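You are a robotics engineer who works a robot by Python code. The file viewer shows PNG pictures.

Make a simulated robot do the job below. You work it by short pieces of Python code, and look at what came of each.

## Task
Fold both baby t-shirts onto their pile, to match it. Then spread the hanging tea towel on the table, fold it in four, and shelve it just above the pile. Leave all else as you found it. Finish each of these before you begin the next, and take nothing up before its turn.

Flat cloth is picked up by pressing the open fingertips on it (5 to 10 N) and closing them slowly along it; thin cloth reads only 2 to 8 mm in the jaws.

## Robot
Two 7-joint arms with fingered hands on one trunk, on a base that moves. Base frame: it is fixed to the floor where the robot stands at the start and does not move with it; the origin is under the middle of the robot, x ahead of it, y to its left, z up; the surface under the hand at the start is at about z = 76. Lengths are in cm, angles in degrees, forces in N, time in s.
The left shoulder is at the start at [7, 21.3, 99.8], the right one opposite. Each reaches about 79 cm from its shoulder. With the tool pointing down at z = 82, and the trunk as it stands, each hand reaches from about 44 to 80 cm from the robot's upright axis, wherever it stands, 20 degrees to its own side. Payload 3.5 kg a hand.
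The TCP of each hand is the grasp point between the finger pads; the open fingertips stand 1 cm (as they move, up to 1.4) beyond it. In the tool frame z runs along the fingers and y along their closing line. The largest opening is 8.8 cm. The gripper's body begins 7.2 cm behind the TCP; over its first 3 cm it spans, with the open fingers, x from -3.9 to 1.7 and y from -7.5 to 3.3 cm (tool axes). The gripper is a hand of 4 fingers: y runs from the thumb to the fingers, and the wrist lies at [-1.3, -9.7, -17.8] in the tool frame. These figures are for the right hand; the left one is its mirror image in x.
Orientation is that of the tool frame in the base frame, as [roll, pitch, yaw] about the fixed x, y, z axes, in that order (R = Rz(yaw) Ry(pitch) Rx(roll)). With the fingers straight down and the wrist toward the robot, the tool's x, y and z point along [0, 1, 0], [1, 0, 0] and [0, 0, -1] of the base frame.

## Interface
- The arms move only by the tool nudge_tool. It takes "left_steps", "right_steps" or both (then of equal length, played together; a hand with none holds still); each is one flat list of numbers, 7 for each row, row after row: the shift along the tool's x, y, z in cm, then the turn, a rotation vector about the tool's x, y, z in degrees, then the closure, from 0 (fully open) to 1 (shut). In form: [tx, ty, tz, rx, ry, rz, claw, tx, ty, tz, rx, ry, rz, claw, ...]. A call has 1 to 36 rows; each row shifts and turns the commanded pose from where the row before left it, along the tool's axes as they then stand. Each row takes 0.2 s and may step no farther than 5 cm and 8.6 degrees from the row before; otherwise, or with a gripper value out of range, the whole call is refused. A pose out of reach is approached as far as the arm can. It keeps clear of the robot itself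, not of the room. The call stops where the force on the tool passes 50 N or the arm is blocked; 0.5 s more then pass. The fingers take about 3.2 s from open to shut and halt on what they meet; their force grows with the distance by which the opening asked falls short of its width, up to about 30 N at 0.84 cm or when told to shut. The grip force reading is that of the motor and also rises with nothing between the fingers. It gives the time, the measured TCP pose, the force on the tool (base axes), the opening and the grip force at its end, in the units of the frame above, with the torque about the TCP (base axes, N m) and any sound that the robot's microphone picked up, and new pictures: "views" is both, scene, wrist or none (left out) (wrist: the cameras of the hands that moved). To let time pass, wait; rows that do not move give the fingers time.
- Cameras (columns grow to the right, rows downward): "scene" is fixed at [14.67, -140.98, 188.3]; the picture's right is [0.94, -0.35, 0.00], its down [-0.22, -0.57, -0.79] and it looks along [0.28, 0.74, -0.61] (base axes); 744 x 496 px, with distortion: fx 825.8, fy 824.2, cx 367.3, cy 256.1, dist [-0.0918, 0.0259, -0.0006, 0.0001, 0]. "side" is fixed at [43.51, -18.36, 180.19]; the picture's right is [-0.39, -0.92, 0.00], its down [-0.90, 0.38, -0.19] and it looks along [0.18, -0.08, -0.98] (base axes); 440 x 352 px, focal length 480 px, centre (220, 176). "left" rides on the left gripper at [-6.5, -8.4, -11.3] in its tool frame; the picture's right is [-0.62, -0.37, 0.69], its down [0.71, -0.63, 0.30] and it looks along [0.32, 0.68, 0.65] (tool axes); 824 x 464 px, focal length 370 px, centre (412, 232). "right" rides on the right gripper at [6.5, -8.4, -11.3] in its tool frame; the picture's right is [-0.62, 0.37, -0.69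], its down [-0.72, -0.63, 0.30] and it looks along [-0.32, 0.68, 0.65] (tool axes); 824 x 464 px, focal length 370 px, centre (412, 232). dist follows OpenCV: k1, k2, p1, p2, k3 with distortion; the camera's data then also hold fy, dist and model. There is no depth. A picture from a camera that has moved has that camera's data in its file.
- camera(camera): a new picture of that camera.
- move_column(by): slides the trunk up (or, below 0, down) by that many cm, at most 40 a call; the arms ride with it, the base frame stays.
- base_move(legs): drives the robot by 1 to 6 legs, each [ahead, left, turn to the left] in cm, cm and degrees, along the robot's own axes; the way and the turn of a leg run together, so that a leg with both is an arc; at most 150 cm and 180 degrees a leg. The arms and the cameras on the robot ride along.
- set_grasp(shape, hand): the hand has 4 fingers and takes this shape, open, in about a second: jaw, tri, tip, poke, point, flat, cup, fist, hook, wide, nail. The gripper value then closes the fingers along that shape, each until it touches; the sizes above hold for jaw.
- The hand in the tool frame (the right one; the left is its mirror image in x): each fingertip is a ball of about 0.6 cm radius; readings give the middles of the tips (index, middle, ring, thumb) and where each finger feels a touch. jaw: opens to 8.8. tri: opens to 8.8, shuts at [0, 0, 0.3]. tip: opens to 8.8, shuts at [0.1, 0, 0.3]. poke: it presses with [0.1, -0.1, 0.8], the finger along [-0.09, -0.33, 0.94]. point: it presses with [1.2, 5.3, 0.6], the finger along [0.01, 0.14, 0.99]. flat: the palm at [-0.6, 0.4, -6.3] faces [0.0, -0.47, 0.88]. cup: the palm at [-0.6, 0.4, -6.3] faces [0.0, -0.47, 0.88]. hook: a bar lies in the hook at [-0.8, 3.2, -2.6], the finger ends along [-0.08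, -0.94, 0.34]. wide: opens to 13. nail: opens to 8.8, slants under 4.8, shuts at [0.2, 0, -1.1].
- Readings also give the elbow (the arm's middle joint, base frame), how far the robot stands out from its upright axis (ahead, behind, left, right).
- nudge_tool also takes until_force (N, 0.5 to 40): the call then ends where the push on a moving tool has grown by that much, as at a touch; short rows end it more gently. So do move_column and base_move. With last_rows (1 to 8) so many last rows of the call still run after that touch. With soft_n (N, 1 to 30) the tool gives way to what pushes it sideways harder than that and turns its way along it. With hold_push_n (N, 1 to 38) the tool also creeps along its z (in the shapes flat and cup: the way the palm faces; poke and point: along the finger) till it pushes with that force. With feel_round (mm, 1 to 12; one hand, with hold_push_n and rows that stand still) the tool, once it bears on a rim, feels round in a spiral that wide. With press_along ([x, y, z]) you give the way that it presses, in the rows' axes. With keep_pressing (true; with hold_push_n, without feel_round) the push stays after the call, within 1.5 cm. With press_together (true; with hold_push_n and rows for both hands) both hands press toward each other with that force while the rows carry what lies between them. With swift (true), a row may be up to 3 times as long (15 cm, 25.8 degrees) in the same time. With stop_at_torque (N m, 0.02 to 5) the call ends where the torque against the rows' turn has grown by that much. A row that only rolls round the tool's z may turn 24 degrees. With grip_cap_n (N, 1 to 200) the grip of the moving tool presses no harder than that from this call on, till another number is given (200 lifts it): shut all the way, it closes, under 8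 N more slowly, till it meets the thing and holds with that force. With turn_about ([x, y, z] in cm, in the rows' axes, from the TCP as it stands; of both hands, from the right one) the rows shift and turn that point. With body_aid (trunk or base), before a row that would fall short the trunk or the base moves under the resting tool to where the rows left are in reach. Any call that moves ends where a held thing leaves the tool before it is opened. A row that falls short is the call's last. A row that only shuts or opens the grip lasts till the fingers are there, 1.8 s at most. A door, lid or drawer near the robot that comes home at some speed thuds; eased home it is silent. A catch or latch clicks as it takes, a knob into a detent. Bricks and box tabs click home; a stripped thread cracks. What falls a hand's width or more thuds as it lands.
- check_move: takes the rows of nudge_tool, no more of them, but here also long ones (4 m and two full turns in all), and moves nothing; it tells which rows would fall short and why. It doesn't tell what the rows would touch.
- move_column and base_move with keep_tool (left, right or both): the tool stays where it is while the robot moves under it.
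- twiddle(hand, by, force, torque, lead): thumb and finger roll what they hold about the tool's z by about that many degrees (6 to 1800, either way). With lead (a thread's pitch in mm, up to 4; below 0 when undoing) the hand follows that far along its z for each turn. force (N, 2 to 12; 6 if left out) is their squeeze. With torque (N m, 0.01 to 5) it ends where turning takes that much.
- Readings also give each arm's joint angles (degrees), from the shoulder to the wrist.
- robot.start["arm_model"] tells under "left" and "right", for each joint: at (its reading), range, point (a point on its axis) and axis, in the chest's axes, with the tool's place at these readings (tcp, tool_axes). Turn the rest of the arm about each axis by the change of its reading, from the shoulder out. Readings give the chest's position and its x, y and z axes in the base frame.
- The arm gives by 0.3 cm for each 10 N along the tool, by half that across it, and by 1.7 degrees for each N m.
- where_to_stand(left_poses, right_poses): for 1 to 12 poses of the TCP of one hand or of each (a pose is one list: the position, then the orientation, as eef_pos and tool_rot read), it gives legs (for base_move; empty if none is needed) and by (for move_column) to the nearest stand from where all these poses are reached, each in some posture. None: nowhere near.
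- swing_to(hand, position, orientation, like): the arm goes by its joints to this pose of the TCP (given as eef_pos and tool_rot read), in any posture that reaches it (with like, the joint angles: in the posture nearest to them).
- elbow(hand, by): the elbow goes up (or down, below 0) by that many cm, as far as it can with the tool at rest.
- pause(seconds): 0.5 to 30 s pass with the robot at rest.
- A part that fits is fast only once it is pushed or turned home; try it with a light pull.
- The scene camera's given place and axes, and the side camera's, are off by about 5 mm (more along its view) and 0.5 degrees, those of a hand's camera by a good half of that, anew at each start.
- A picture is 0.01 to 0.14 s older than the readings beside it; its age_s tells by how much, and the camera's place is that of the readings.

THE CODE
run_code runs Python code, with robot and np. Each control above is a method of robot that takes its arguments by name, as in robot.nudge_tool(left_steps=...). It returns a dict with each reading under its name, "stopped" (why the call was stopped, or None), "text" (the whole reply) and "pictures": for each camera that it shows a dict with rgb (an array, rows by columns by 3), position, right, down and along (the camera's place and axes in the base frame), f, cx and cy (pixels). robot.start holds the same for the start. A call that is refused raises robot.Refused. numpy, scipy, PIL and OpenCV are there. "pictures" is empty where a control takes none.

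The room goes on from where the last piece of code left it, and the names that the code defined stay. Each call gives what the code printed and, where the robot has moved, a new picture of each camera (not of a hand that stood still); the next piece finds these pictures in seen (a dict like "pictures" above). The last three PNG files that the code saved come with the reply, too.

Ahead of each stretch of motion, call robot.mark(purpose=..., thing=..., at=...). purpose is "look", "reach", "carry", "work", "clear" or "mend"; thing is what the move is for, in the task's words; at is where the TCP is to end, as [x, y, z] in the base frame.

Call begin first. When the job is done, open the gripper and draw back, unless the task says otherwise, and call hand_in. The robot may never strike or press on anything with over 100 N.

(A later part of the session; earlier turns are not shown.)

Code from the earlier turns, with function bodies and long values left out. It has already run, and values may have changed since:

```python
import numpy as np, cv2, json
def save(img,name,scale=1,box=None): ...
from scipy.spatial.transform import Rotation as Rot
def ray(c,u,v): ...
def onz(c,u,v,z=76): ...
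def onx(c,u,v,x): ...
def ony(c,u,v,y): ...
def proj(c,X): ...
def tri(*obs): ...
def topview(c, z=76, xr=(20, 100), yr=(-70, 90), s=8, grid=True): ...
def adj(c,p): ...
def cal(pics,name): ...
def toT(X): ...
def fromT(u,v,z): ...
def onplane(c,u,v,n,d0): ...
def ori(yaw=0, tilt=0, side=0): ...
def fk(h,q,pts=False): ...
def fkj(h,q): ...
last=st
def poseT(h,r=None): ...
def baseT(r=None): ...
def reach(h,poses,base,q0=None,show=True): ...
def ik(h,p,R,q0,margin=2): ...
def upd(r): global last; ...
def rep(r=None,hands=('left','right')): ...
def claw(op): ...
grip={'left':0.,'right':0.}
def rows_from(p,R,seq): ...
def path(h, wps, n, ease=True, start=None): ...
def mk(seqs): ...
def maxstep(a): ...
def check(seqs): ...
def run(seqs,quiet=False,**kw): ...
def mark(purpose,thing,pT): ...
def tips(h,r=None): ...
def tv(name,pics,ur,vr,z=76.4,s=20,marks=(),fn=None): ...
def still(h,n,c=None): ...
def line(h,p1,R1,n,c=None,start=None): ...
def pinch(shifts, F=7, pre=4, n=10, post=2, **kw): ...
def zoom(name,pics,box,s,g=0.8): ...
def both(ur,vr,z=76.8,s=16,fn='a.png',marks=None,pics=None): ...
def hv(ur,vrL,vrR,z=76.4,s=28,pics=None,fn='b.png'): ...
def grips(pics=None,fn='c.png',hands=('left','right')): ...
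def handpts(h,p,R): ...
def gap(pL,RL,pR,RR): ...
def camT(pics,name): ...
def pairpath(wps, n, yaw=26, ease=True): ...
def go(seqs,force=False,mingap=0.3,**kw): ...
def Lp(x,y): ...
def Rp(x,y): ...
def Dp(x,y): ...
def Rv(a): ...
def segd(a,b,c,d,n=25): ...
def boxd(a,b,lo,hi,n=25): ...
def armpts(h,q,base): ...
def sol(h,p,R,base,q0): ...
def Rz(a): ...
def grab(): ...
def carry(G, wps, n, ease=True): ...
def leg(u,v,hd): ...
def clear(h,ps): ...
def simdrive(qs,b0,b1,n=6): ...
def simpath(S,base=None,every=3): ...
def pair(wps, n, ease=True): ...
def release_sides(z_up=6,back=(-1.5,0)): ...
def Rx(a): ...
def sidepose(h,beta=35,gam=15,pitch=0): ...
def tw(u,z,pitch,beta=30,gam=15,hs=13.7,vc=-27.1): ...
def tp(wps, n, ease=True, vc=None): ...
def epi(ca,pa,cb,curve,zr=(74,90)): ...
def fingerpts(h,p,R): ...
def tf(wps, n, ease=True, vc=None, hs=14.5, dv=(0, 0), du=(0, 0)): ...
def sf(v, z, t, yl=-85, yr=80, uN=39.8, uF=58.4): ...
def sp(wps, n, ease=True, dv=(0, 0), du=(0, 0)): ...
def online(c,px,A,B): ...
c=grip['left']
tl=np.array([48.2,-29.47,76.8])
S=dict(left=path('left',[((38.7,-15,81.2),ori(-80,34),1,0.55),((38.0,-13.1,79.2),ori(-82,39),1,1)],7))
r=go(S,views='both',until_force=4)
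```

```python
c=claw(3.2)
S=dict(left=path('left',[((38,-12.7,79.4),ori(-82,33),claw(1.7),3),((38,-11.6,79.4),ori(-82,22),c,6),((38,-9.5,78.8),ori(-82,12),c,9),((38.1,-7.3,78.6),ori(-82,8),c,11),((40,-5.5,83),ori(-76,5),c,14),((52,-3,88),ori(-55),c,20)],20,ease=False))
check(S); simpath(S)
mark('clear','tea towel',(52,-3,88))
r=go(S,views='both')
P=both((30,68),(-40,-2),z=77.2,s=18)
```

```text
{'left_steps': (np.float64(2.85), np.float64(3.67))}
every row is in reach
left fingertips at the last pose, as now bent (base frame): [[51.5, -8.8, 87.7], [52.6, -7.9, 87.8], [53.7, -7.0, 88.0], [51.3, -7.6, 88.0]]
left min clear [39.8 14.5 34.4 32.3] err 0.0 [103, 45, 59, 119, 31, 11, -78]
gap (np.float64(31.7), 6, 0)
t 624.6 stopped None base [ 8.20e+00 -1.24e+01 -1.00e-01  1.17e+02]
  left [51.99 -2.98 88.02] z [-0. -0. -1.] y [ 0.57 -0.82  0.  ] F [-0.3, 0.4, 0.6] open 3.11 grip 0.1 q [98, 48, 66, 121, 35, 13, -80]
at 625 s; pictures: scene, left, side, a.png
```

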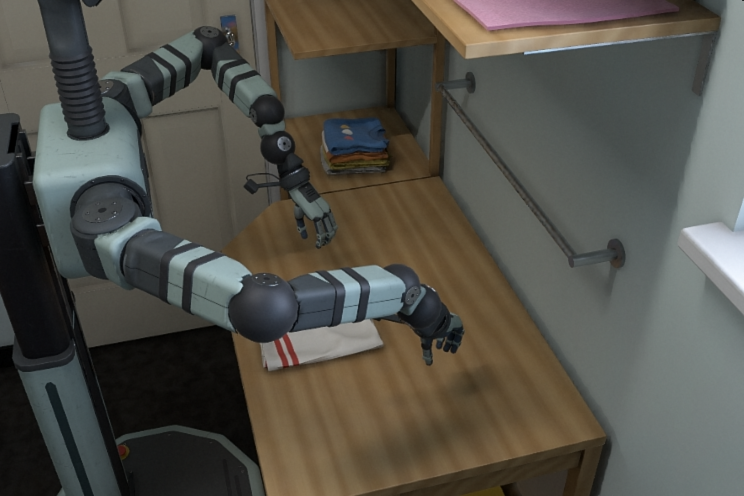

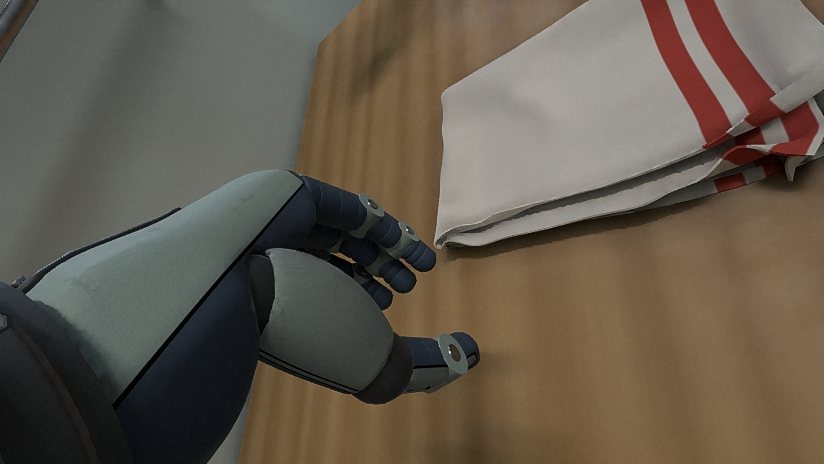

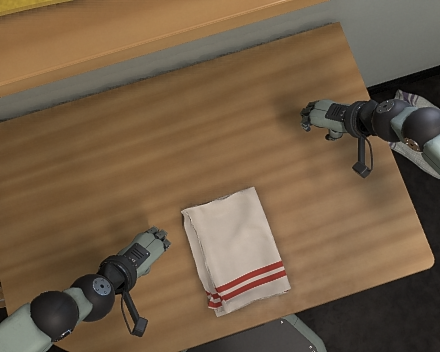

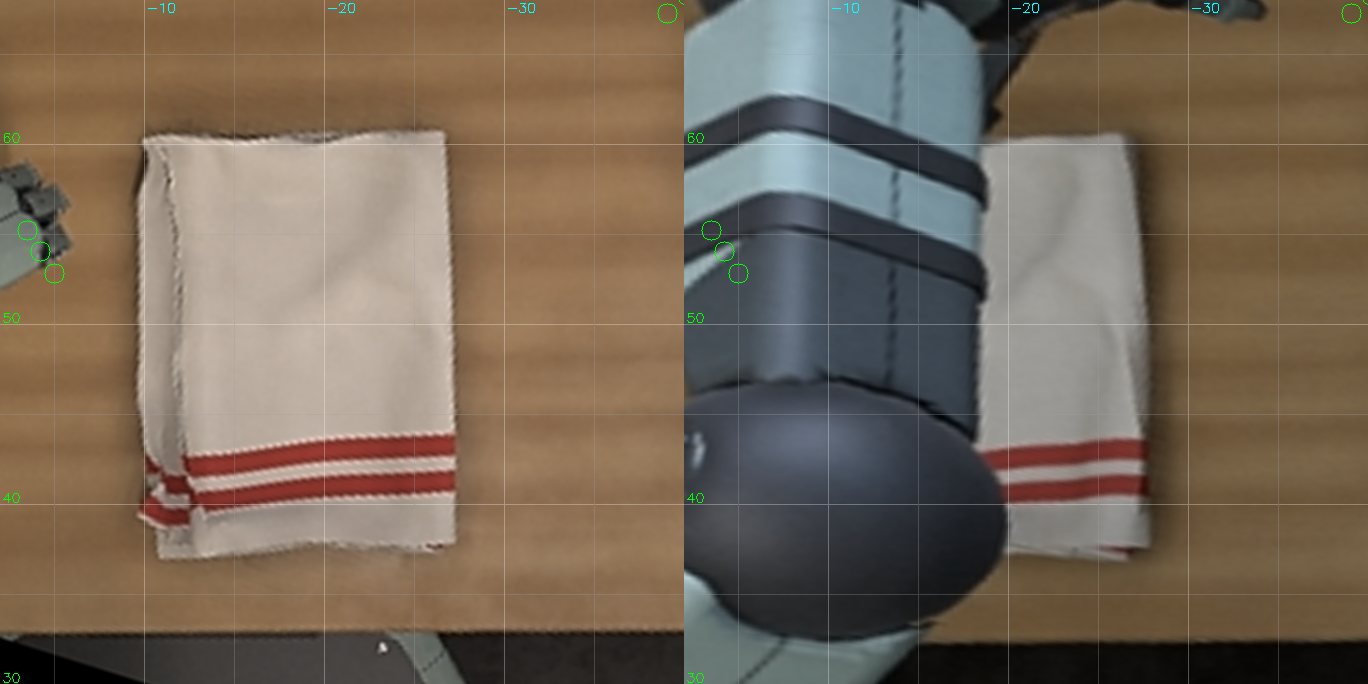

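```python
def no(h,pitch,yaw=12,lean=14):
    s=1 if h=='left' else -1
    return Rv(pitch)@Rx(-s*lean)@ori(-s*yaw)
for yw,ln in [(10,12),(12,14),(15,12),(15,16),(20,12),(25,10)]:
    print(yw,ln,[gap(np.array([0,hs,0]),no('left',0,yw,ln),np.array([0,-hs,0]),no('right',0,yw,ln)) for hs in (5.2,5.6)])
T5=np.array([[-0.5,3.1,0.26],[0.8,3.1,0.27],[2.4,3.05,0],[0,-3.15,0.2]])
for pt in (0,20,40): print(pt,(T5@no('left',pt,15,12).T).round(2).tolist())
PC=-19.3
for base in [(-6,PC,0,117),(-10,PC,0,117),(-10,PC,0,108),(-14,PC,0,108),(-14,PC,0,100)]:
    print(base)
    for h,s in (('left',1),):
        q=np.array(last[h+'_joint angles'],float)
        for u,z,pt in [(42,82,0),(38,77.8,0),(34,77.3,15),(32,76.8,40),(32,85,30),(36,100,20)]:
            q,e,ps=sol(h,(u,PC+s*5.3,z),no(h,pt,15,12),base,q)
            if pt in (0,40,20): print('  ',(u,z,pt),'e %.1f'%e,q.round(0).astype(int).tolist(),ps[3].round(0),ps[5].round(0))
```

```text
10 12 [(np.float64(1.0), 0, 0), (np.float64(1.8), 0, 0)]
12 14 [(np.float64(2.5), 0, 0), (np.float64(3.3), 0, 0)]
15 12 [(np.float64(2.7), 0, 0), (np.float64(3.5), 0, 0)]
15 16 [(np.float64(4.3), 0, 0), (np.float64(5.1), 0, 0)]
20 12 [(np.float64(4.4), 0, 0), (np.float64(5.2), 0, 0)]
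25 10 [(np.float64(5.3), 0, 0), (np.float64(6.1), 0, 0)]
0 [[2.86, -1.31, 0.01], [3.2, -0.09, -0.26], [3.57, 1.5, -0.32], [-3.04, 0.76, -0.37]]
20 [[2.69, -1.31, 0.99], [3.1, -0.09, 0.85], [3.46, 1.5, 0.92], [-2.73, 0.76, -1.38]]
40 [[2.19, -1.31, 1.85], [2.62, -0.09, 1.86], [2.94, 1.5, 2.05], [-2.1, 0.76, -2.24]]
(-6, -19.3, 0, 117)
   (42, 82, 0) e 0.0 [82, 36, 70, 110, 31, 39, -47] [ 26.  17. 113.] [33. -7. 99.]
   (38, 77.8, 0) e 0.0 [76, 37, 65, 113, 20, 46, -53] [ 25.  18. 110.] [29. -7. 94.]
   (32, 76.8, 40) e 0.0 [23, 34, 74, 108, -75, 21, -157] [10. 16. 93.] [14. -7. 84.]
   (36, 100, 20) e 1.3 [67, 33, 84, 142, -82, 96, -170] [ 25.  16. 106.] [ 23.  -8. 113.]
(-10, -19.3, 0, 117)
   (42, 82, 0) e 0.0 [82, 34, 71, 101, 30, 32, -50] [ 22.  16. 113.] [33. -7. 99.]
   (38, 77.8, 0) e 0.0 [77, 35, 67, 105, 21, 39, -54] [ 22.  17. 110.] [29. -7. 94.]
   (32, 76.8, 40) e 0.0 [32, 33, 69, 103, -73, 27, -149] [10. 16. 94.] [14. -7. 84.]
   (36, 100, 20) e 0.8 [19, 12, 145, 137, -19, 90, -170] [ 9.  7. 90.] [ 21.  -8. 112.]
(-10, -19.3, 0, 108)
   (42, 82, 0) e 0.0 [96, 35, 73, 108, 44, 27, -36] [ 23.  17. 110.] [33. -7. 99.]
   (38, 77.8, 0) e 0.0 [92, 36, 69, 115, 39, 36, -36] [ 22.  17. 108.] [29. -7. 94.]
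   (32, 76.8, 40) e 0.0 [98, -3, 24, 127, 28, 105, 1] [ 26.  -1. 109.] [14. -7. 84.]
   (36, 100, 20) e 0.0 [142, 30, 57, 137, 46, 30, -3] [ 14.  15. 128.] [ 22.  -7. 113.]
(-14, -19.3, 0, 108)
   (42, 82, 0) e 0.0 [95, 32, 74, 98, 42, 21, -42] [ 19.  15. 110.] [33. -7. 99.]
   (38, 77.8, 0) e 0.0 [91, 34, 71, 105, 37, 30, -41] [ 19.  16. 107.] [29. -7. 94.]
   (32, 76.8, 40) e 0.0 [43, 38, 73, 118, -69, 39, -153] [ 9. 18. 89.] [14. -7. 84.]
   (36, 100, 20) e 1.9 [41, 8, 145, 130, -23, 103, -170] [14.  4. 87.] [ 20.  -9. 112.]
(-14, -19.3, 0, 100)
   (42, 82, 0) e 0.0 [107, 32, 75, 100, 50, 13, -34] [ 18.  15. 107.] [33. -7. 99.]
   (38, 77.8, 0) e 0.0 [104, 34, 72, 110, 47, 22, -30] [ 18.  16. 105.] [29. -7. 94.]
   (32, 76.8, 40) e 0.0 [109, 9, 39, 133, 51, 92, 9] [ 21.   5. 108.] [14. -7. 84.]
   (36, 100, 20) e 0.0 [141, 35, 70, 122, 53, 15, -15] [ 10.  17. 119.] [ 22.  -7. 113.]
at 625 s; pictures: none, as the robot has not moved
```

```python
YW,LN=17,14
VF={'left':-12.9,'right':-25.1}
def fp(h,uf,op,pitch,zf,vf=None):
    s=1 if h=='left' else -1
    R=no(h,pitch,YW,LN); F=np.array([uf,VF[h] if vf is None else vf,zf])
    return F-R@np.array([s*0.85,max(op,0.7)/2+0.62,0.28]),R
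def th_(h,uf,op,pitch,zf):
    p,R=fp(h,uf,op,pitch,zf); return (p+R@np.array([0,-max(op,0.7)/2-0.7,0.22])).round(2)
KF=[(41.7,5,0),(38.3,5,3),(37,5,16),(36,4.3,27),(34.7,3,37),(33.3,2,38),(32.3,0.7,38)]
for k in KF:
    a=fp('left',*k,77.7); b=fp('right',*k,77.7); print(k,a[0].round(1),b[0].round(1),th_('left',*k,77.7),gap(*a,*b))
mark('reach','tea towel',(38.5,-18.8,78))
r=upd(robot.base_move(legs=[leg(-11,-18.6,0)])); rep(r)
c=claw(5)
S={}
for h in ('left','right'):
    p,R=fp(h,41.7,5,0,81.3); p0,R0_=poseT(h)
    Rm=Rot.from_matrix(np.array([R0_,R])).mean(weights=[0.3,0.7]).as_matrix()
    m=0.3*p0+0.7*p; m[2]=85
    S[h]=path(h,[(m,Rm,c,0.6),(p,R,c,1)],13)
check(S); simpath(S)
r=go(S,views='both')
Ph=r['pictures']
hv((29,47),(-22,-6),(-31,-15),z=76.6,s=34)
P=both((28,66),(-38,0),z=77.0,s=17)
print(r['left_fingertips'],r['right_fingertips'])
```

```text
(41.7, 5, 0) [ 38.5 -12.7  77.9] [ 38.5 -25.3  77.9] [ 35.41 -11.88  77.51] (np.float64(6.3), 0, 0)
(38.3, 5, 3) [ 35.1 -12.7  77.8] [ 35.1 -25.3  77.8] [ 32.03 -11.88  77.18] (np.float64(6.3), 0, 0)
(37, 5, 16) [ 33.8 -12.7  77. ] [ 33.8 -25.3  77. ] [ 31.   -11.88  75.78] (np.float64(6.3), 0, 0)
(36, 4.3, 27) [ 33.3 -12.8  76.6] [ 33.3 -25.2  76.6] [ 31.05 -12.08  75.02] (np.float64(6.1), 0, 0)
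(34.7, 3, 37) [ 32.7 -13.   76.6] [ 32.7 -25.   76.6] [ 31.23 -12.45  75.02] (np.float64(5.7), 0, 0)
(33.3, 2, 38) [ 31.7 -13.2  76.9] [ 31.7 -24.8  76.9] [ 30.59 -12.73  75.61] (np.float64(5.4), 0, 0)
(32.3, 0.7, 38) [ 31.1 -13.3  77.3] [ 31.1 -24.7  77.3] [ 30.51 -13.1   76.45] (np.float64(5.1), 0, 0)
t 626.8 stopped None base [-1.12e+01 -1.87e+01  1.00e-01  1.17e+02]
  left [32.69 -9.   87.96] z [-0. -0. -1.] y [ 0.57 -0.82  0.  ] F [0.0, 0.2, 0.1] open 3.11 grip 0.1 q [98, 48, 66, 120, 35, 13, -80]
  right [ 46.89 -46.84  88.  ] z [-0.01 -0.   -1.  ] y [ 0.74  0.67 -0.01] F [0.3, 0.1, -1.0] open 3.25 grip 0.1 q [95, 55, 70, 81, 38, -14, -100]
{'left_steps': (np.float64(0.89), np.float64(4.58)), 'right_steps': (np.float64(2.48), np.float64(3.26))}
every row is in reach
left fingertips at the last pose, as now bent (base frame): [[38.9, -17.5, 81.6], [39.5, -16.2, 81.2], [40.1, -15.0, 81.2], [35.0, -15.4, 81.1]]
right fingertips at the last pose, as now bent (base frame): [[38.0, -27.8, 81.5], [38.3, -29.1, 81.2], [38.7, -30.5, 81.2], [33.8, -29.1, 81.1]]
left min clear [56.4 33.3 45.8 50. ] err 0.0 [83, 38, 67, 106, 24, 33, -53]
right min clear [79.5 65.7 96.4 41. ] err 0.0 [79, 40, 72, 107, 25, 33, -56]
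gap (np.float64(6.3), 0, 0)
t 629.9 stopped None base [-1.12e+01 -1.87e+01  1.00e-01  1.17e+02]
  left [ 38.43 -12.72  81.58] z [ 0.   -0.24 -0.97] y [ 0.96 -0.28  0.07] F [-0.6, -0.1, 0.4] open 4.9 grip 0.1 q [82, 38, 68, 108, 24, 34, -53]
  right [ 38.37 -25.27  81.57] z [-0.    0.24 -0.97] y [0.96 0.28 0.07] F [0.4, 0.4, -1.0] open 4.93 grip 0.1 q [78, 42, 73, 109, 26, 35, -56]
[[-0.46, 3.09, 0.27], [1.05, 3.19, 0.36], [2.33, 3.07, 0.01], [0.0, -3.13, 0.2]] [[0.38, 3.1, 0.32], [-0.95, 3.1, 0.31], [-2.27, 3.08, 0.01], [0.0, -3.07, 0.25]]
at 630 s; pictures: scene, right, left, side, b.png, a.png
```

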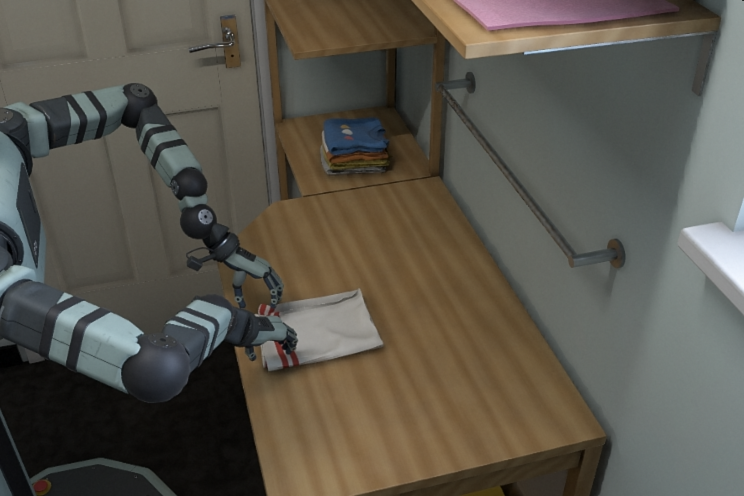

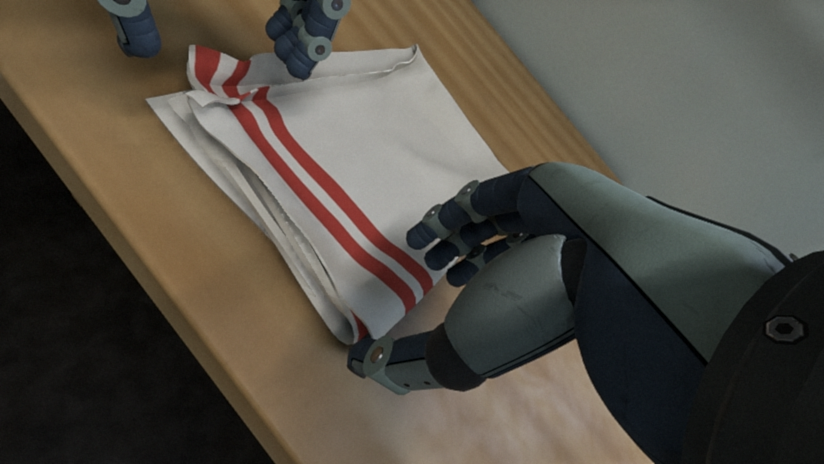

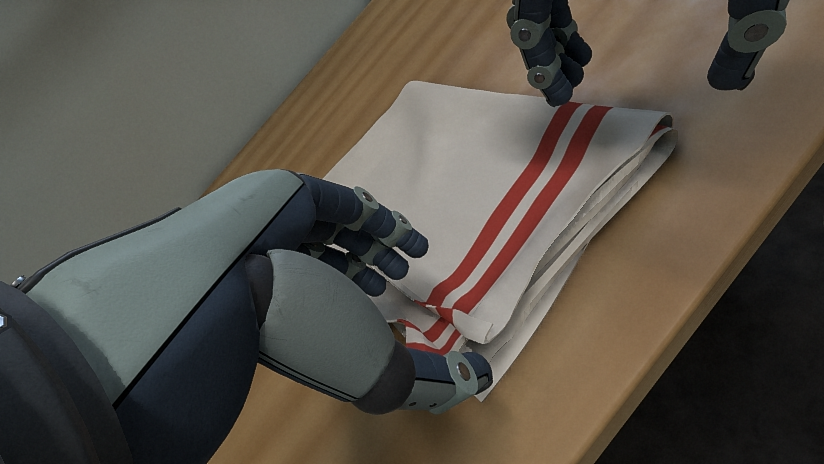

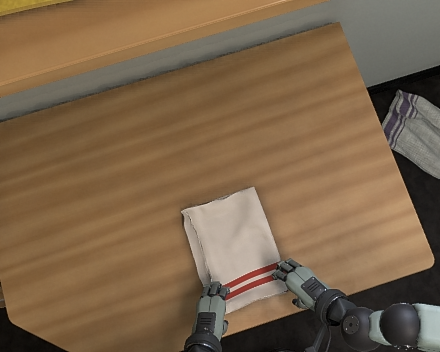

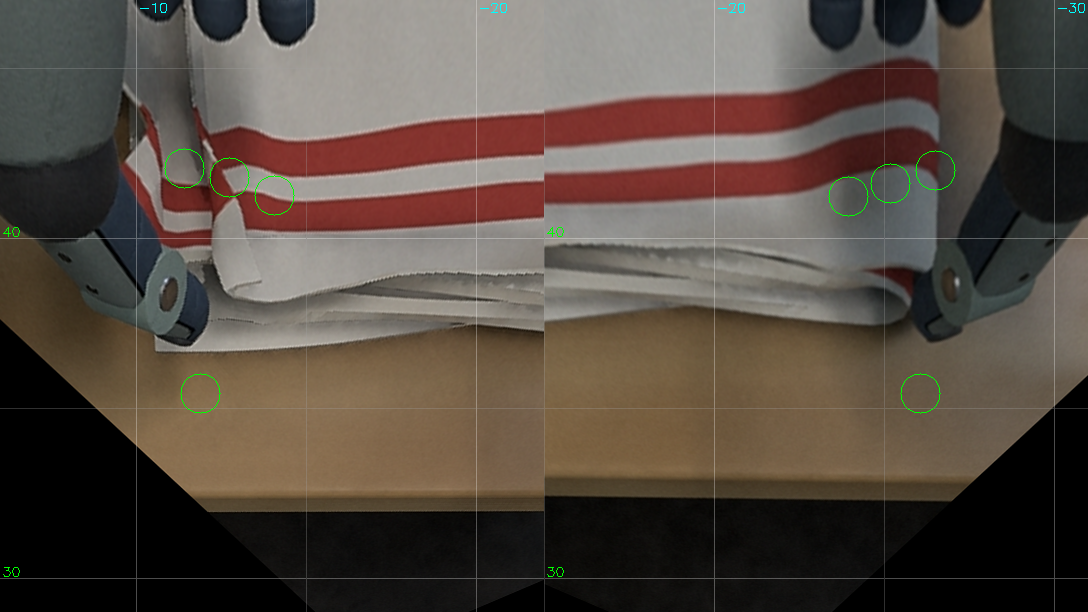

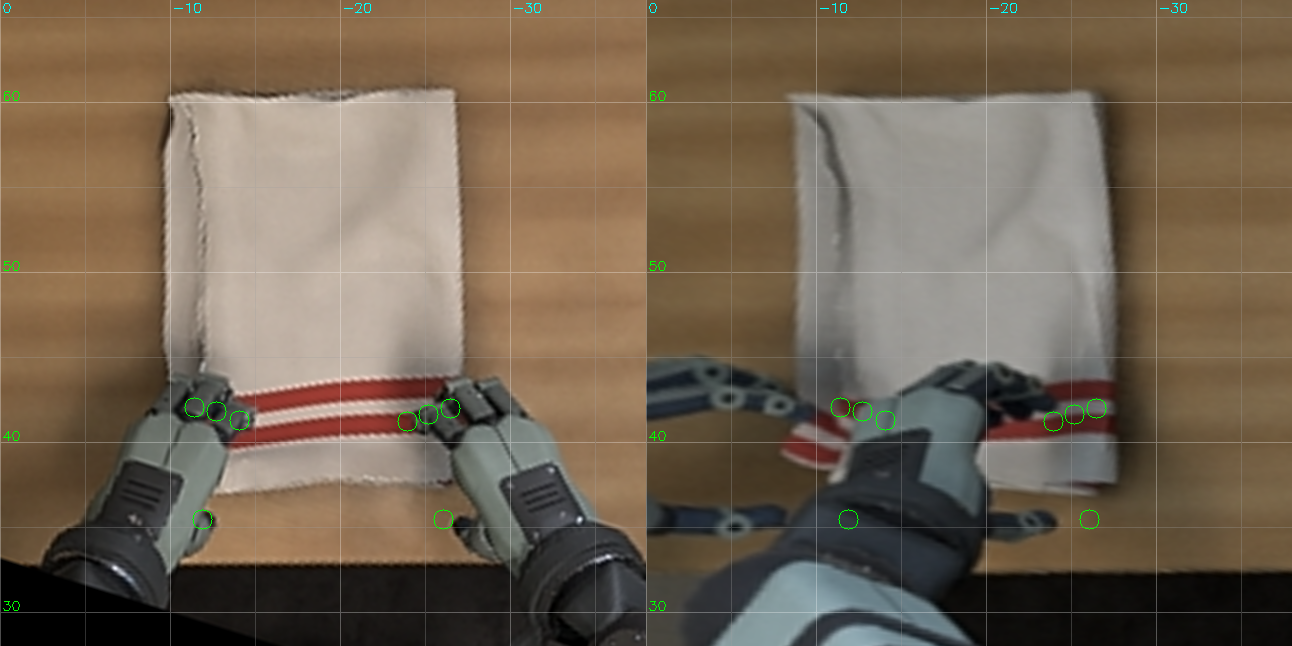

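```python
VF={'left':-13.4,'right':-24.6}; DU={'left':0,'right':0.3}; DZ={'left':0,'right':0.3}
S={}
for h in ('left','right'):
    a=fp(h,41.7+DU[h],5,0,79.3+DZ[h]); b=fp(h,41.7+DU[h],5,0,77.0+DZ[h])
    S[h]=path(h,[(*a,grip[h],2),(*b,grip[h],8)],8,ease=False)
r=go(S,until_force=2.0,views='both')
print(tips('left').round(2),tips('right').round(2))
print([l for l in r['text'].split('\n') if 'touch' in l or 'feel' in l])
```

```text
gap (np.float64(5.3), 0, 0)
t 632.4 stopped stopped in row 8 (right hand): the force on the tool changed by as much as was asked; the commanded pose now lies on the row's line, as far along as the tool got base [-1.12e+01 -1.87e+01  1.00e-01  1.17e+02]
  left [ 38.49 -13.21  77.54] z [ 0.   -0.24 -0.97] y [ 0.96 -0.28  0.07] F [-0.7, -0.1, 0.6] open 4.91 grip 0.1 q [78, 35, 65, 103, 16, 34, -58]
  right [ 38.86 -24.67  77.96] z [ 0.    0.25 -0.97] y [0.96 0.28 0.07] F [0.1, -0.1, 0.3] open 4.94 grip 0.0 q [73, 39, 72, 103, 19, 34, -62]
[[ 41.31 -14.58  77.61]
 [ 41.84 -13.23  77.18]
 [ 42.1  -11.92  77.21]
 [ 35.49 -12.37  77.12]] [[ 41.71 -23.36  77.97]
 [ 42.1  -24.6   77.67]
 [ 42.58 -25.89  77.67]
 [ 35.93 -25.49  77.49]]
[]
at 632 s; pictures: scene, right, left, side
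```

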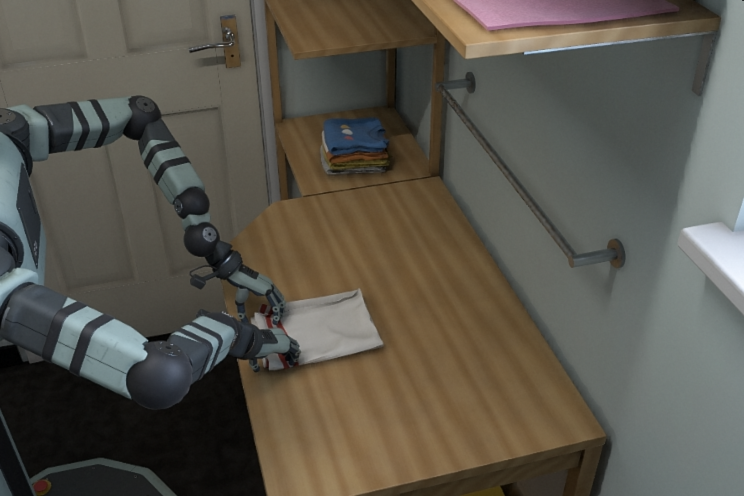

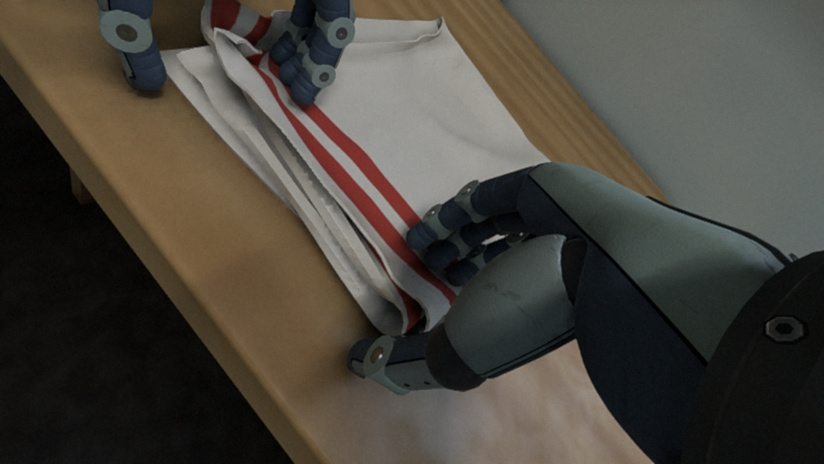

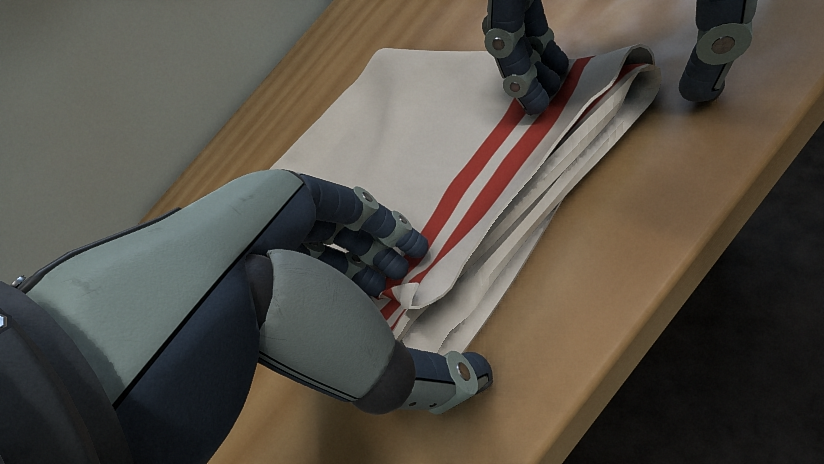

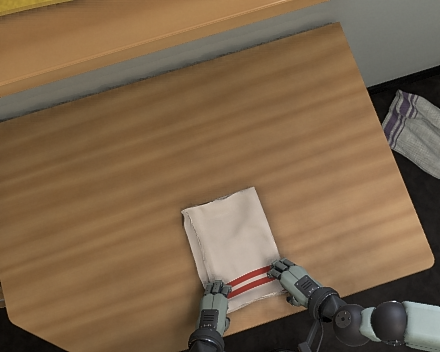

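```python
ZF={'left':77.15,'right':77.65}
def kf(keys,n):
    S={}
    for h in ('left','right'):
        ts=np.array([k[3] for k in keys],float); out=[]
        A=np.array([k[:3]+(k[4] if len(k)>4 else 0,) for k in keys],float)
        for i in range(1,n+1):
            uf,op,pt,dz=[np.interp(i,ts,A[:,j]) for j in range(4)]
            p,R=fp(h,uf+DU[h],op,pt,ZF[h]+dz); out.append((p,R,claw(op)))
        S[h]=out
    return S
S=kf([(41.75,5,0,0),(41.75,5,-1,2),(38.1,5,-1,8),(37.0,5,12,12),(36.0,4.3,22,15),(34.7,3.0,32,19),(34.7,3.0,32,20)],20)
check(S); simpath(S)
mark('reach','tea towel',(31.5,-19,77))
r=go(S,hold_push_n=3,views='both')
print(tips('left').round(2),tips('right').round(2))
P=both((24,62),(-38,0),z=76.8,s=17)
```

```text
{'left_steps': (np.float64(0.61), np.float64(3.33)), 'right_steps': (np.float64(0.61), np.float64(3.33))}
every row is in reach
left fingertips at the last pose, as now bent (base frame): [[33.4, -18.1, 77.8], [34.1, -16.8, 77.8], [34.6, -15.5, 78.0], [29.1, -15.5, 74.3]]
right fingertips at the last pose, as now bent (base frame): [[33.0, -26.3, 78.2], [33.4, -27.7, 78.1], [33.7, -29.0, 78.4], [28.2, -28.1, 74.7]]
left min clear [58.2 33.5 46.9 51.5] err 0.0 [47, 34, 59, 105, -65, 37, -132]
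right min clear [79.2 66.3 96.2 51.1] err 0.0 [46, 37, 61, 106, -63, 36, -132]
gap (np.float64(4.8), 0, 0)
t 636.9 stopped None base [-1.12e+01 -1.87e+01  1.00e-01  1.17e+02]
  left [ 32.64 -13.61  76.14] z [ 0.51 -0.24 -0.82] y [ 0.77 -0.29  0.56] F [0.0, 0.2, 1.1] open 3.07 grip 0.2 q [58, 26, 40, 104, -77, 45, -127]
  right [ 32.98 -24.39  76.55] z [ 0.52  0.24 -0.82] y [0.77 0.29 0.57] F [0.6, 0.4, 2.3] open 3.13 grip 0.0 q [53, 33, 49, 106, -71, 40, -130]
[[ 34.14 -14.73  77.06]
 [ 34.8  -13.45  77.2 ]
 [ 35.03 -12.08  77.16]
 [ 31.16 -13.12  74.84]] [[ 34.71 -23.21  77.54]
 [ 35.39 -24.6   77.62]
 [ 35.43 -25.92  77.7 ]
 [ 31.61 -24.96  75.23]]
at 637 s; pictures: scene, right, left, side, a.png
```

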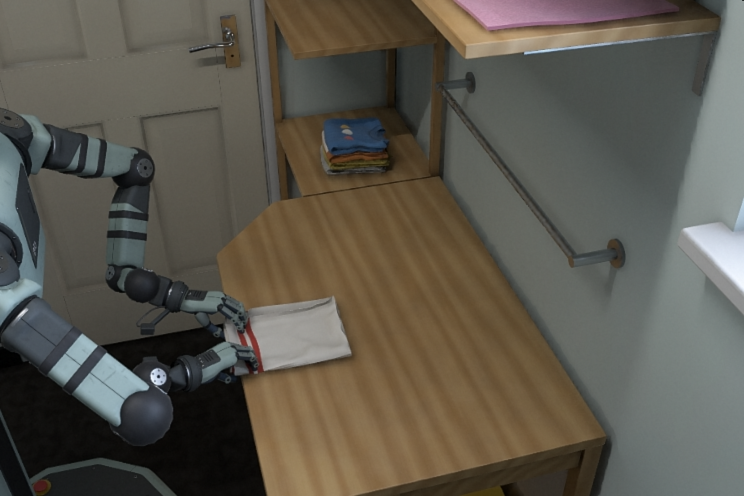

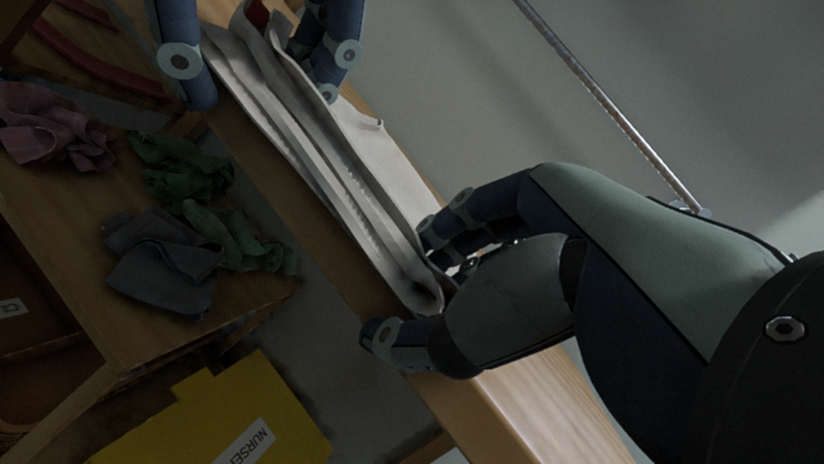

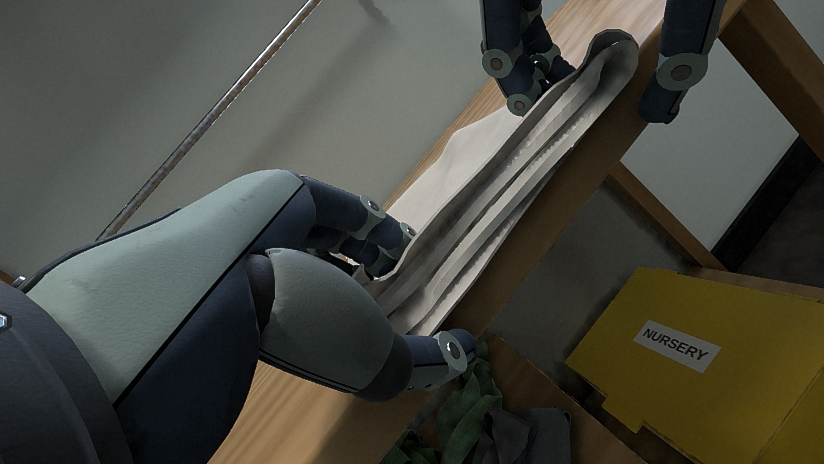

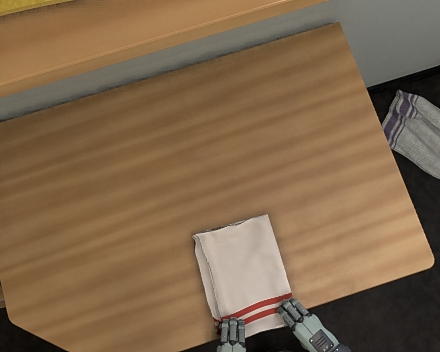

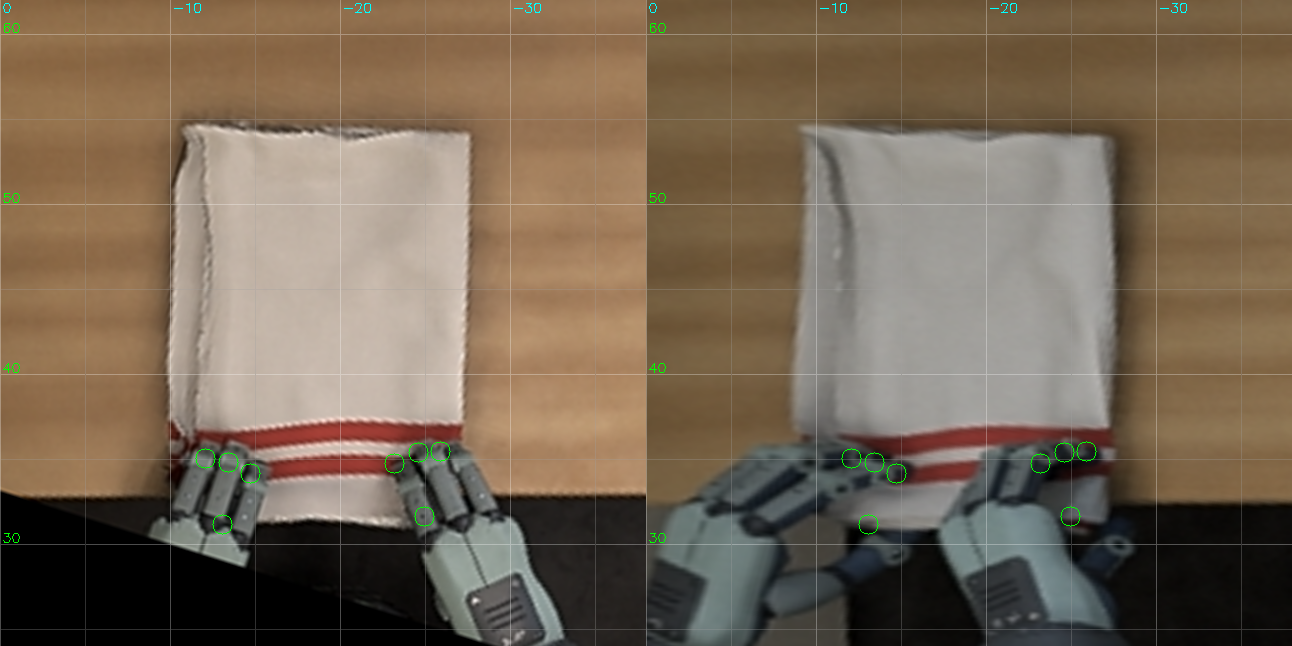

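```python
ZF={'left':77.08,'right':77.55}; DU={'left':0,'right':0.35}
S=kf([(34.75,3.0,32,0,0),(33.5,1.9,36,4,0),(32.7,0.7,36,8,0),(32.5,0.7,36,10,0.15),(32.5,0.7,36,13,0.15)],13)
for h in S: S[h]=[(p,R,(1.0 if i>=8 else c)) for i,(p,R,c) in enumerate(S[h])]
check(S)
r=go(S,views='both',grip_cap_n=16)
print(tips('left').round(2),tips('right').round(2))
P=both((24,62),(-38,0),z=76.8,s=17)
```

```text
{'left_steps': (np.float64(0.21), np.float64(1.17)), 'right_steps': (np.float64(0.21), np.float64(1.0))}
every row is in reach
left fingertips at the last pose, as now bent (base frame): [[31.3, -17.9, 77.9], [31.9, -16.6, 77.9], [32.5, -15.3, 78.0], [28.4, -15.9, 75.3]]
right fingertips at the last pose, as now bent (base frame): [[31.0, -26.1, 78.3], [31.5, -27.4, 78.2], [31.5, -28.8, 78.4], [27.8, -27.5, 75.5]]
gap (np.float64(4.1), 0, 0)
t 640.3 stopped None base [-1.120e+01 -1.870e+01  1.000e-01  1.169e+02]
  left [ 31.29 -13.76  76.87] z [ 0.57 -0.24 -0.79] y [ 0.73 -0.29  0.62] F [-0.6, -0.2, 0.9] open 0.95 grip 16.0 q [42, 33, 59, 106, -74, 34, -143]
  right [ 31.58 -24.17  77.24] z [ 0.57  0.24 -0.79] y [0.74 0.28 0.62] F [0.1, 1.4, 1.2] open 0.71 grip 15.9 q [44, 35, 58, 107, -74, 34, -142]
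[[ 32.12 -14.52  77.33]
 [ 32.46 -13.31  77.25]
 [ 32.58 -11.72  77.15]
 [ 31.03 -13.77  76.66]] [[ 32.44 -23.42  77.49]
 [ 32.63 -24.71  77.66]
 [ 32.83 -26.12  77.48]
 [ 31.38 -24.13  77.13]]
at 640 s; pictures: scene, right, left, side, a.png
```

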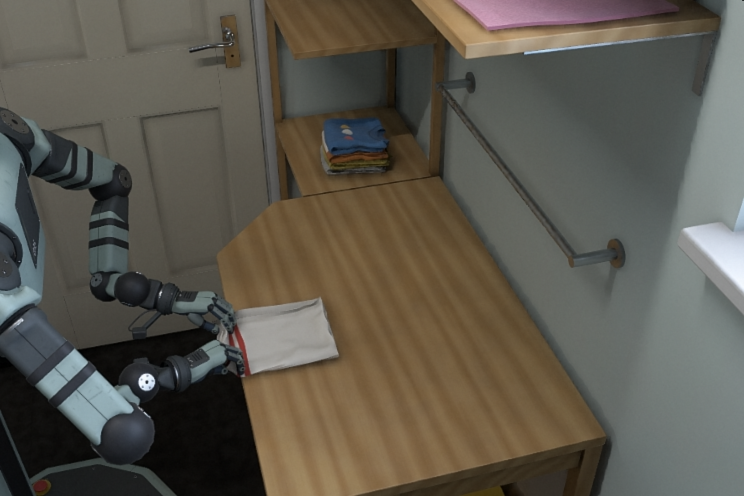

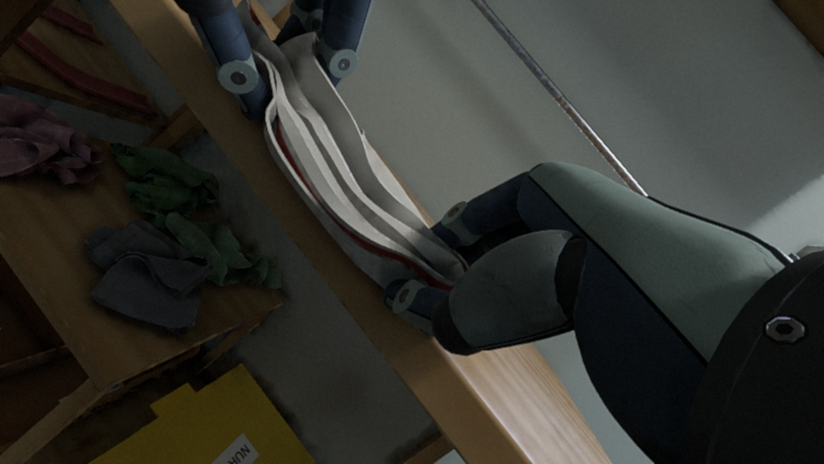

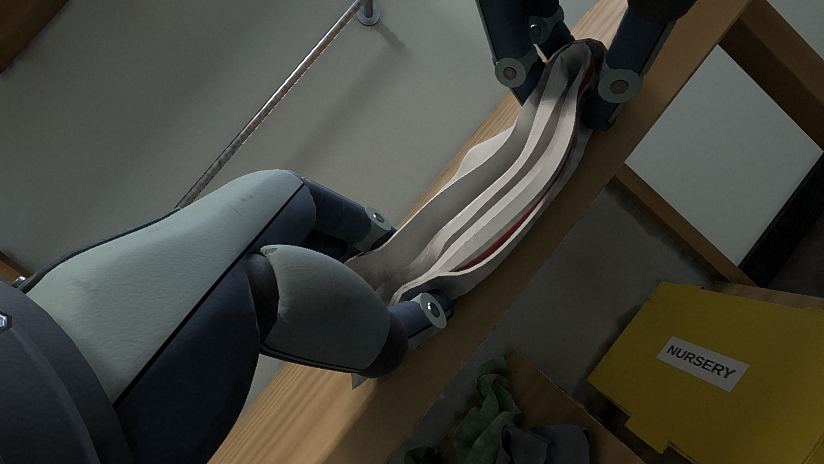

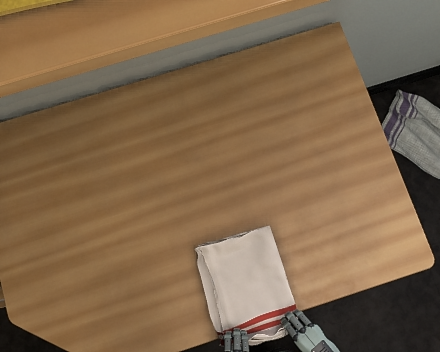

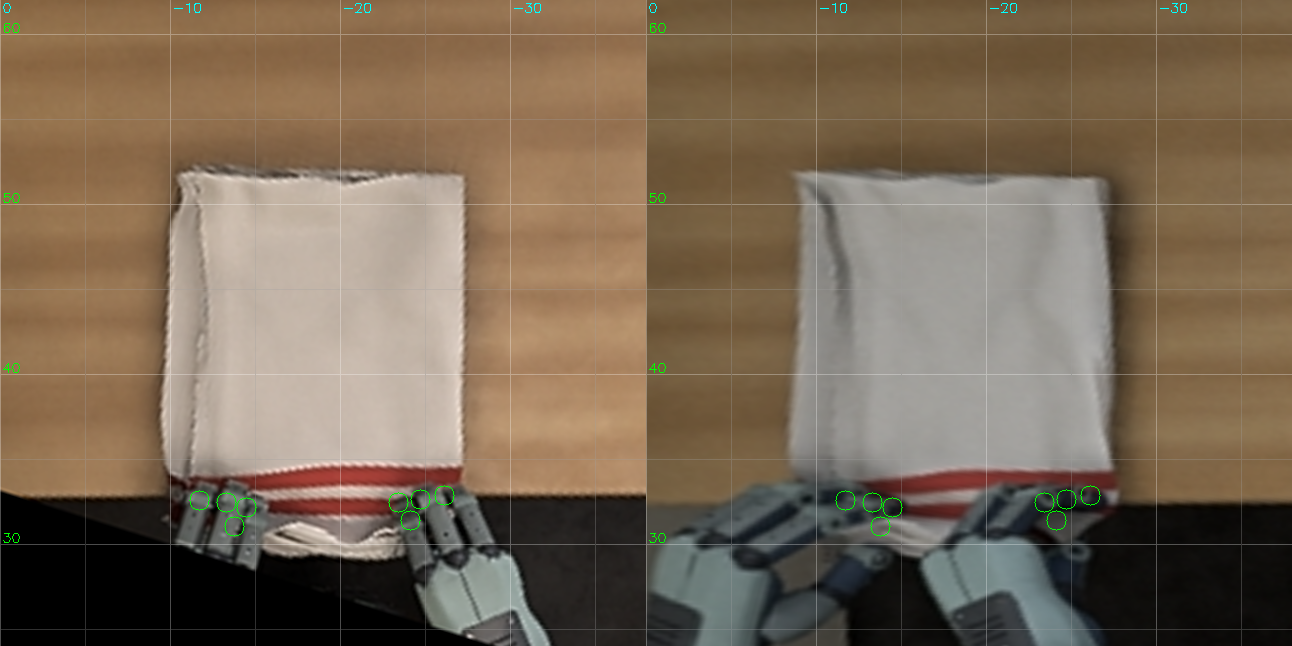

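```python
HP=5.45
def pk(u,v,z,pt,turn=0,hp=None):
    hp=HP if hp is None else hp; out={}
    for h,s in (('left',1),('right',-1)):
        out[h]=(np.array([u,v,z])+Rz(turn)@np.array([-s*0.1,s*hp,-s*0.15]),Rz(turn)@no(h,pt,YW,LN))
    return out
def kp(wps,n,ease=True):
    # (u,v,z,pitch,turn,t)
    return {h:path(h,[(*pk(*w[:5])[h],grip[h],w[5]) for w in wps],n,ease) for h in ('left','right')}
def wall_shelf(ps):
    segs=[(ps[1],ps[3],5.0),(ps[3],ps[4],4.3),(ps[4],ps[5],3.6),(ps[5],ps[6],4.2)]
    return round(min(boxd(a,b,(60.5,-70,149.5),(94,80,153))-r for a,b,r in segs),1)
def elbow_worst(ps):
    S_,E,W=ps[1],ps[3],ps[5]; ax=(W-S_)/np.linalg.norm(W-S_); c=S_+ax*((E-S_)@ax); r=np.linalg.norm(E-c)
    return round(c[1]+r*np.sqrt(1-ax[1]**2)+5,1)
qs={'left':[120,30,55,80,30,0,-30],'right':[120,30,55,80,30,0,-30]}
for base in [(13,16,16,127),(14,17,12,127),(13,18,18,127)]:
    print(base)
    for h in ('left','right'):
        q=np.array(qs[h],float)
        for w in [(68,40,137,42),(84,44.5,135,46),(75,44.5,126,42),(65.5,44.5,116.3,40),(58,44.5,119,30)]:
            q,e,ps=sol(h,*pk(*w)[h],base,q)
            print('  ',h[0],w,'e %.1f'%e,q.round(0).astype(int).tolist(),'el',ps[3].round(0),'wr',ps[5].round(0),clear(h,ps),wall_shelf(ps),elbow_worst(ps) if h=='left' else '')
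```

```text
(13, 16, 16, 127)
   l (68, 40, 137, 42) e 0.0 [133, 51, 64, 98, 16, -3, -65] el [ 23.  63. 140.] wr [ 50.  54. 143.] [13.6 24.3 32.  50.7] 4.8 70.0
   l (84, 44.5, 135, 46) e 0.0 [110, 23, 67, 39, 1, -26, -70] el [ 37.  54. 136.] wr [ 66.  58. 140.] [ 7.9 20.2 29.7 45.4] 5.5 60.0
   l (75, 44.5, 126, 42) e 0.0 [113, 46, 63, 82, 0, -7, -75] el [ 28.  63. 135.] wr [ 57.  58. 132.] [ 7.3 13.3 26.  44.4] 13.6 68.9
   l (65.5, 44.5, 116.3, 40) e 0.0 [109, 64, 57, 106, -6, 2, -86] el [ 21.  67. 131.] wr [ 48.  58. 123.] [10.2  4.7 17.3 46.3] 24.4 72.3
   l (58, 44.5, 119, 30) e 0.0 [121, 76, 63, 119, 20, 0, -78] el [ 15.  68. 131.] wr [ 42.  58. 128.] [13.  12.  22.1 51.8] 22.5 73.1
   r (68, 40, 137, 42) e 0.0 [144, 6, 67, 97, 61, 29, -6] el [ 43.   2. 151.] wr [ 51.  26. 143.] [29.6 24.8 53.  41.2] 4.4 
   r (84, 44.5, 135, 46) e 0.0 [124, -4, 56, 53, 33, 23, -35] el [ 48.   9. 142.] wr [ 66.  31. 140.] [13.9 21.7 52.9 31.8] 2.2 
   r (75, 44.5, 126, 42) e 0.0 [122, 2, 65, 82, 49, 43, -20] el [ 49.   6. 142.] wr [ 58.  31. 132.] [22.6 13.6 44.9 30.2] 8.4 
   r (65.5, 44.5, 116.3, 40) e 0.0 [120, -10, 62, 97, 73, 52, 18] el [ 48.  12. 140.] wr [ 48.  31. 123.] [31.9  4.9 37.3 32.8] 10.9 
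   r (58, 44.5, 119, 30) e 0.0 [137, -15, 66, 107, 73, 30, 32] el [ 42.  13. 147.] wr [ 42.  31. 129.] [34.5 12.1 38.7 40. ] 14.0 
(14, 17, 12, 127)
   l (68, 40, 137, 42) e 0.0 [135, 59, 67, 104, 22, 0, -65] el [ 24.  65. 139.] wr [ 50.  54. 143.] [13.6 24.3 30.  50.7] 4.8 71.6
   l (84, 44.5, 135, 46) e 0.0 [114, 34, 68, 56, 5, -18, -73] el [ 37.  58. 137.] wr [ 66.  58. 140.] [ 6.9 20.8 28.7 45.4] 5.5 64.3
   l (75, 44.5, 126, 42) e 0.0 [115, 55, 65, 90, 4, -3, -78] el [ 29.  65. 134.] wr [ 57.  58. 132.] [ 6.8 13.3 25.3 44.4] 13.6 71.0
   l (65.5, 44.5, 116.3, 40) e 0.0 [110, 73, 59, 113, -2, 5, -89] el [ 21.  68. 129.] wr [ 48.  58. 123.] [10.2  4.7 17.2 46.3] 24.4 73.6
   l (58, 44.5, 119, 30) e 0.0 [120, 85, 68, 125, 26, 2, -79] el [ 15.  69. 129.] wr [ 42.  58. 128.] [13.  12.  22.1 51.8] 22.5 74.0
   r (68, 40, 137, 42) e 0.0 [144, 4, 70, 96, 60, 29, -6] el [ 43.   2. 151.] wr [ 51.  26. 143.] [29.6 24.8 53.  41.2] 4.4 
   r (84, 44.5, 135, 46) e 0.0 [124, -7, 59, 53, 33, 23, -36] el [ 48.   9. 142.] wr [ 66.  31. 140.] [13.9 21.7 52.9 31.8] 2.2 
   r (75, 44.5, 126, 42) e 0.0 [121, -1, 69, 82, 48, 44, -22] el [ 50.   6. 141.] wr [ 58.  31. 132.] [22.6 13.6 44.9 30.2] 8.6 
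   r (65.5, 44.5, 116.3, 40) e 0.0 [118, -11, 67, 97, 74, 54, 14] el [ 48.  11. 139.] wr [ 48.  31. 123.] [31.9  4.9 37.3 32.8] 10.9 
   r (58, 44.5, 119, 30) e 0.0 [136, -16, 69, 107, 74, 31, 31] el [ 42.  13. 146.] wr [ 42.  31. 129.] [34.5 12.1 38.7 40. ] 13.8 
(13, 18, 18, 127)
   l (68, 40, 137, 42) e 0.0 [133, 46, 65, 98, 15, -1, -62] el [ 23.  64. 141.] wr [ 50.  54. 143.] [13.6 24.3 32.1 50.7] 4.8 71.4
   l (84, 44.5, 135, 46) e 0.0 [110, 18, 67, 39, 1, -24, -69] el [ 37.  55. 136.] wr [ 66.  58. 140.] [ 7.6 20.2 29.2 45.4] 5.5 61.0
   l (75, 44.5, 126, 42) e 0.0 [113, 41, 63, 82, -1, -5, -73] el [ 29.  64. 135.] wr [ 57.  58. 132.] [ 7.  13.3 26.1 44.4] 13.6 70.3
   l (65.5, 44.5, 116.3, 40) e 0.0 [109, 58, 57, 107, -7, 6, -85] el [ 22.  68. 131.] wr [ 48.  58. 123.] [10.2  4.7 17.2 46.3] 24.4 74.0
   l (58, 44.5, 119, 30) e 0.0 [122, 70, 60, 120, 17, 3, -75] el [ 15.  70. 132.] wr [ 42.  58. 128.] [13.  12.  22.1 51.8] 22.5 75.0
   r (68, 40, 137, 42) e 0.0 [147, 12, 66, 103, 62, 29, -4] el [ 43.   2. 151.] wr [ 51.  26. 143.] [29.6 24.8 53.  41.2] 4.4 
   r (84, 44.5, 135, 46) e 0.0 [128, 3, 53, 63, 33, 25, -31] el [ 49.   8. 144.] wr [ 66.  31. 140.] [13.9 21.7 52.9 31.8] 1.8 
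   r (75, 44.5, 126, 42) e 0.0 [126, 6, 61, 89, 49, 43, -15] el [ 50.   7. 143.] wr [ 58.  31. 132.] [22.6 13.6 44.9 30.2] 7.4 
   r (65.5, 44.5, 116.3, 40) e 0.0 [126, -10, 55, 105, 73, 49, 28] el [ 47.  14. 142.] wr [ 48.  31. 123.] [31.9  4.9 37.3 32.8] 10.4 
   r (58, 44.5, 119, 30) e 0.0 [141, -12, 62, 115, 72, 29, 38] el [ 41.  14. 148.] wr [ 42.  31. 129.] [34.5 12.1 38.7 40. ] 14.4
at 640 s; pictures: none, as the robot has not moved
```

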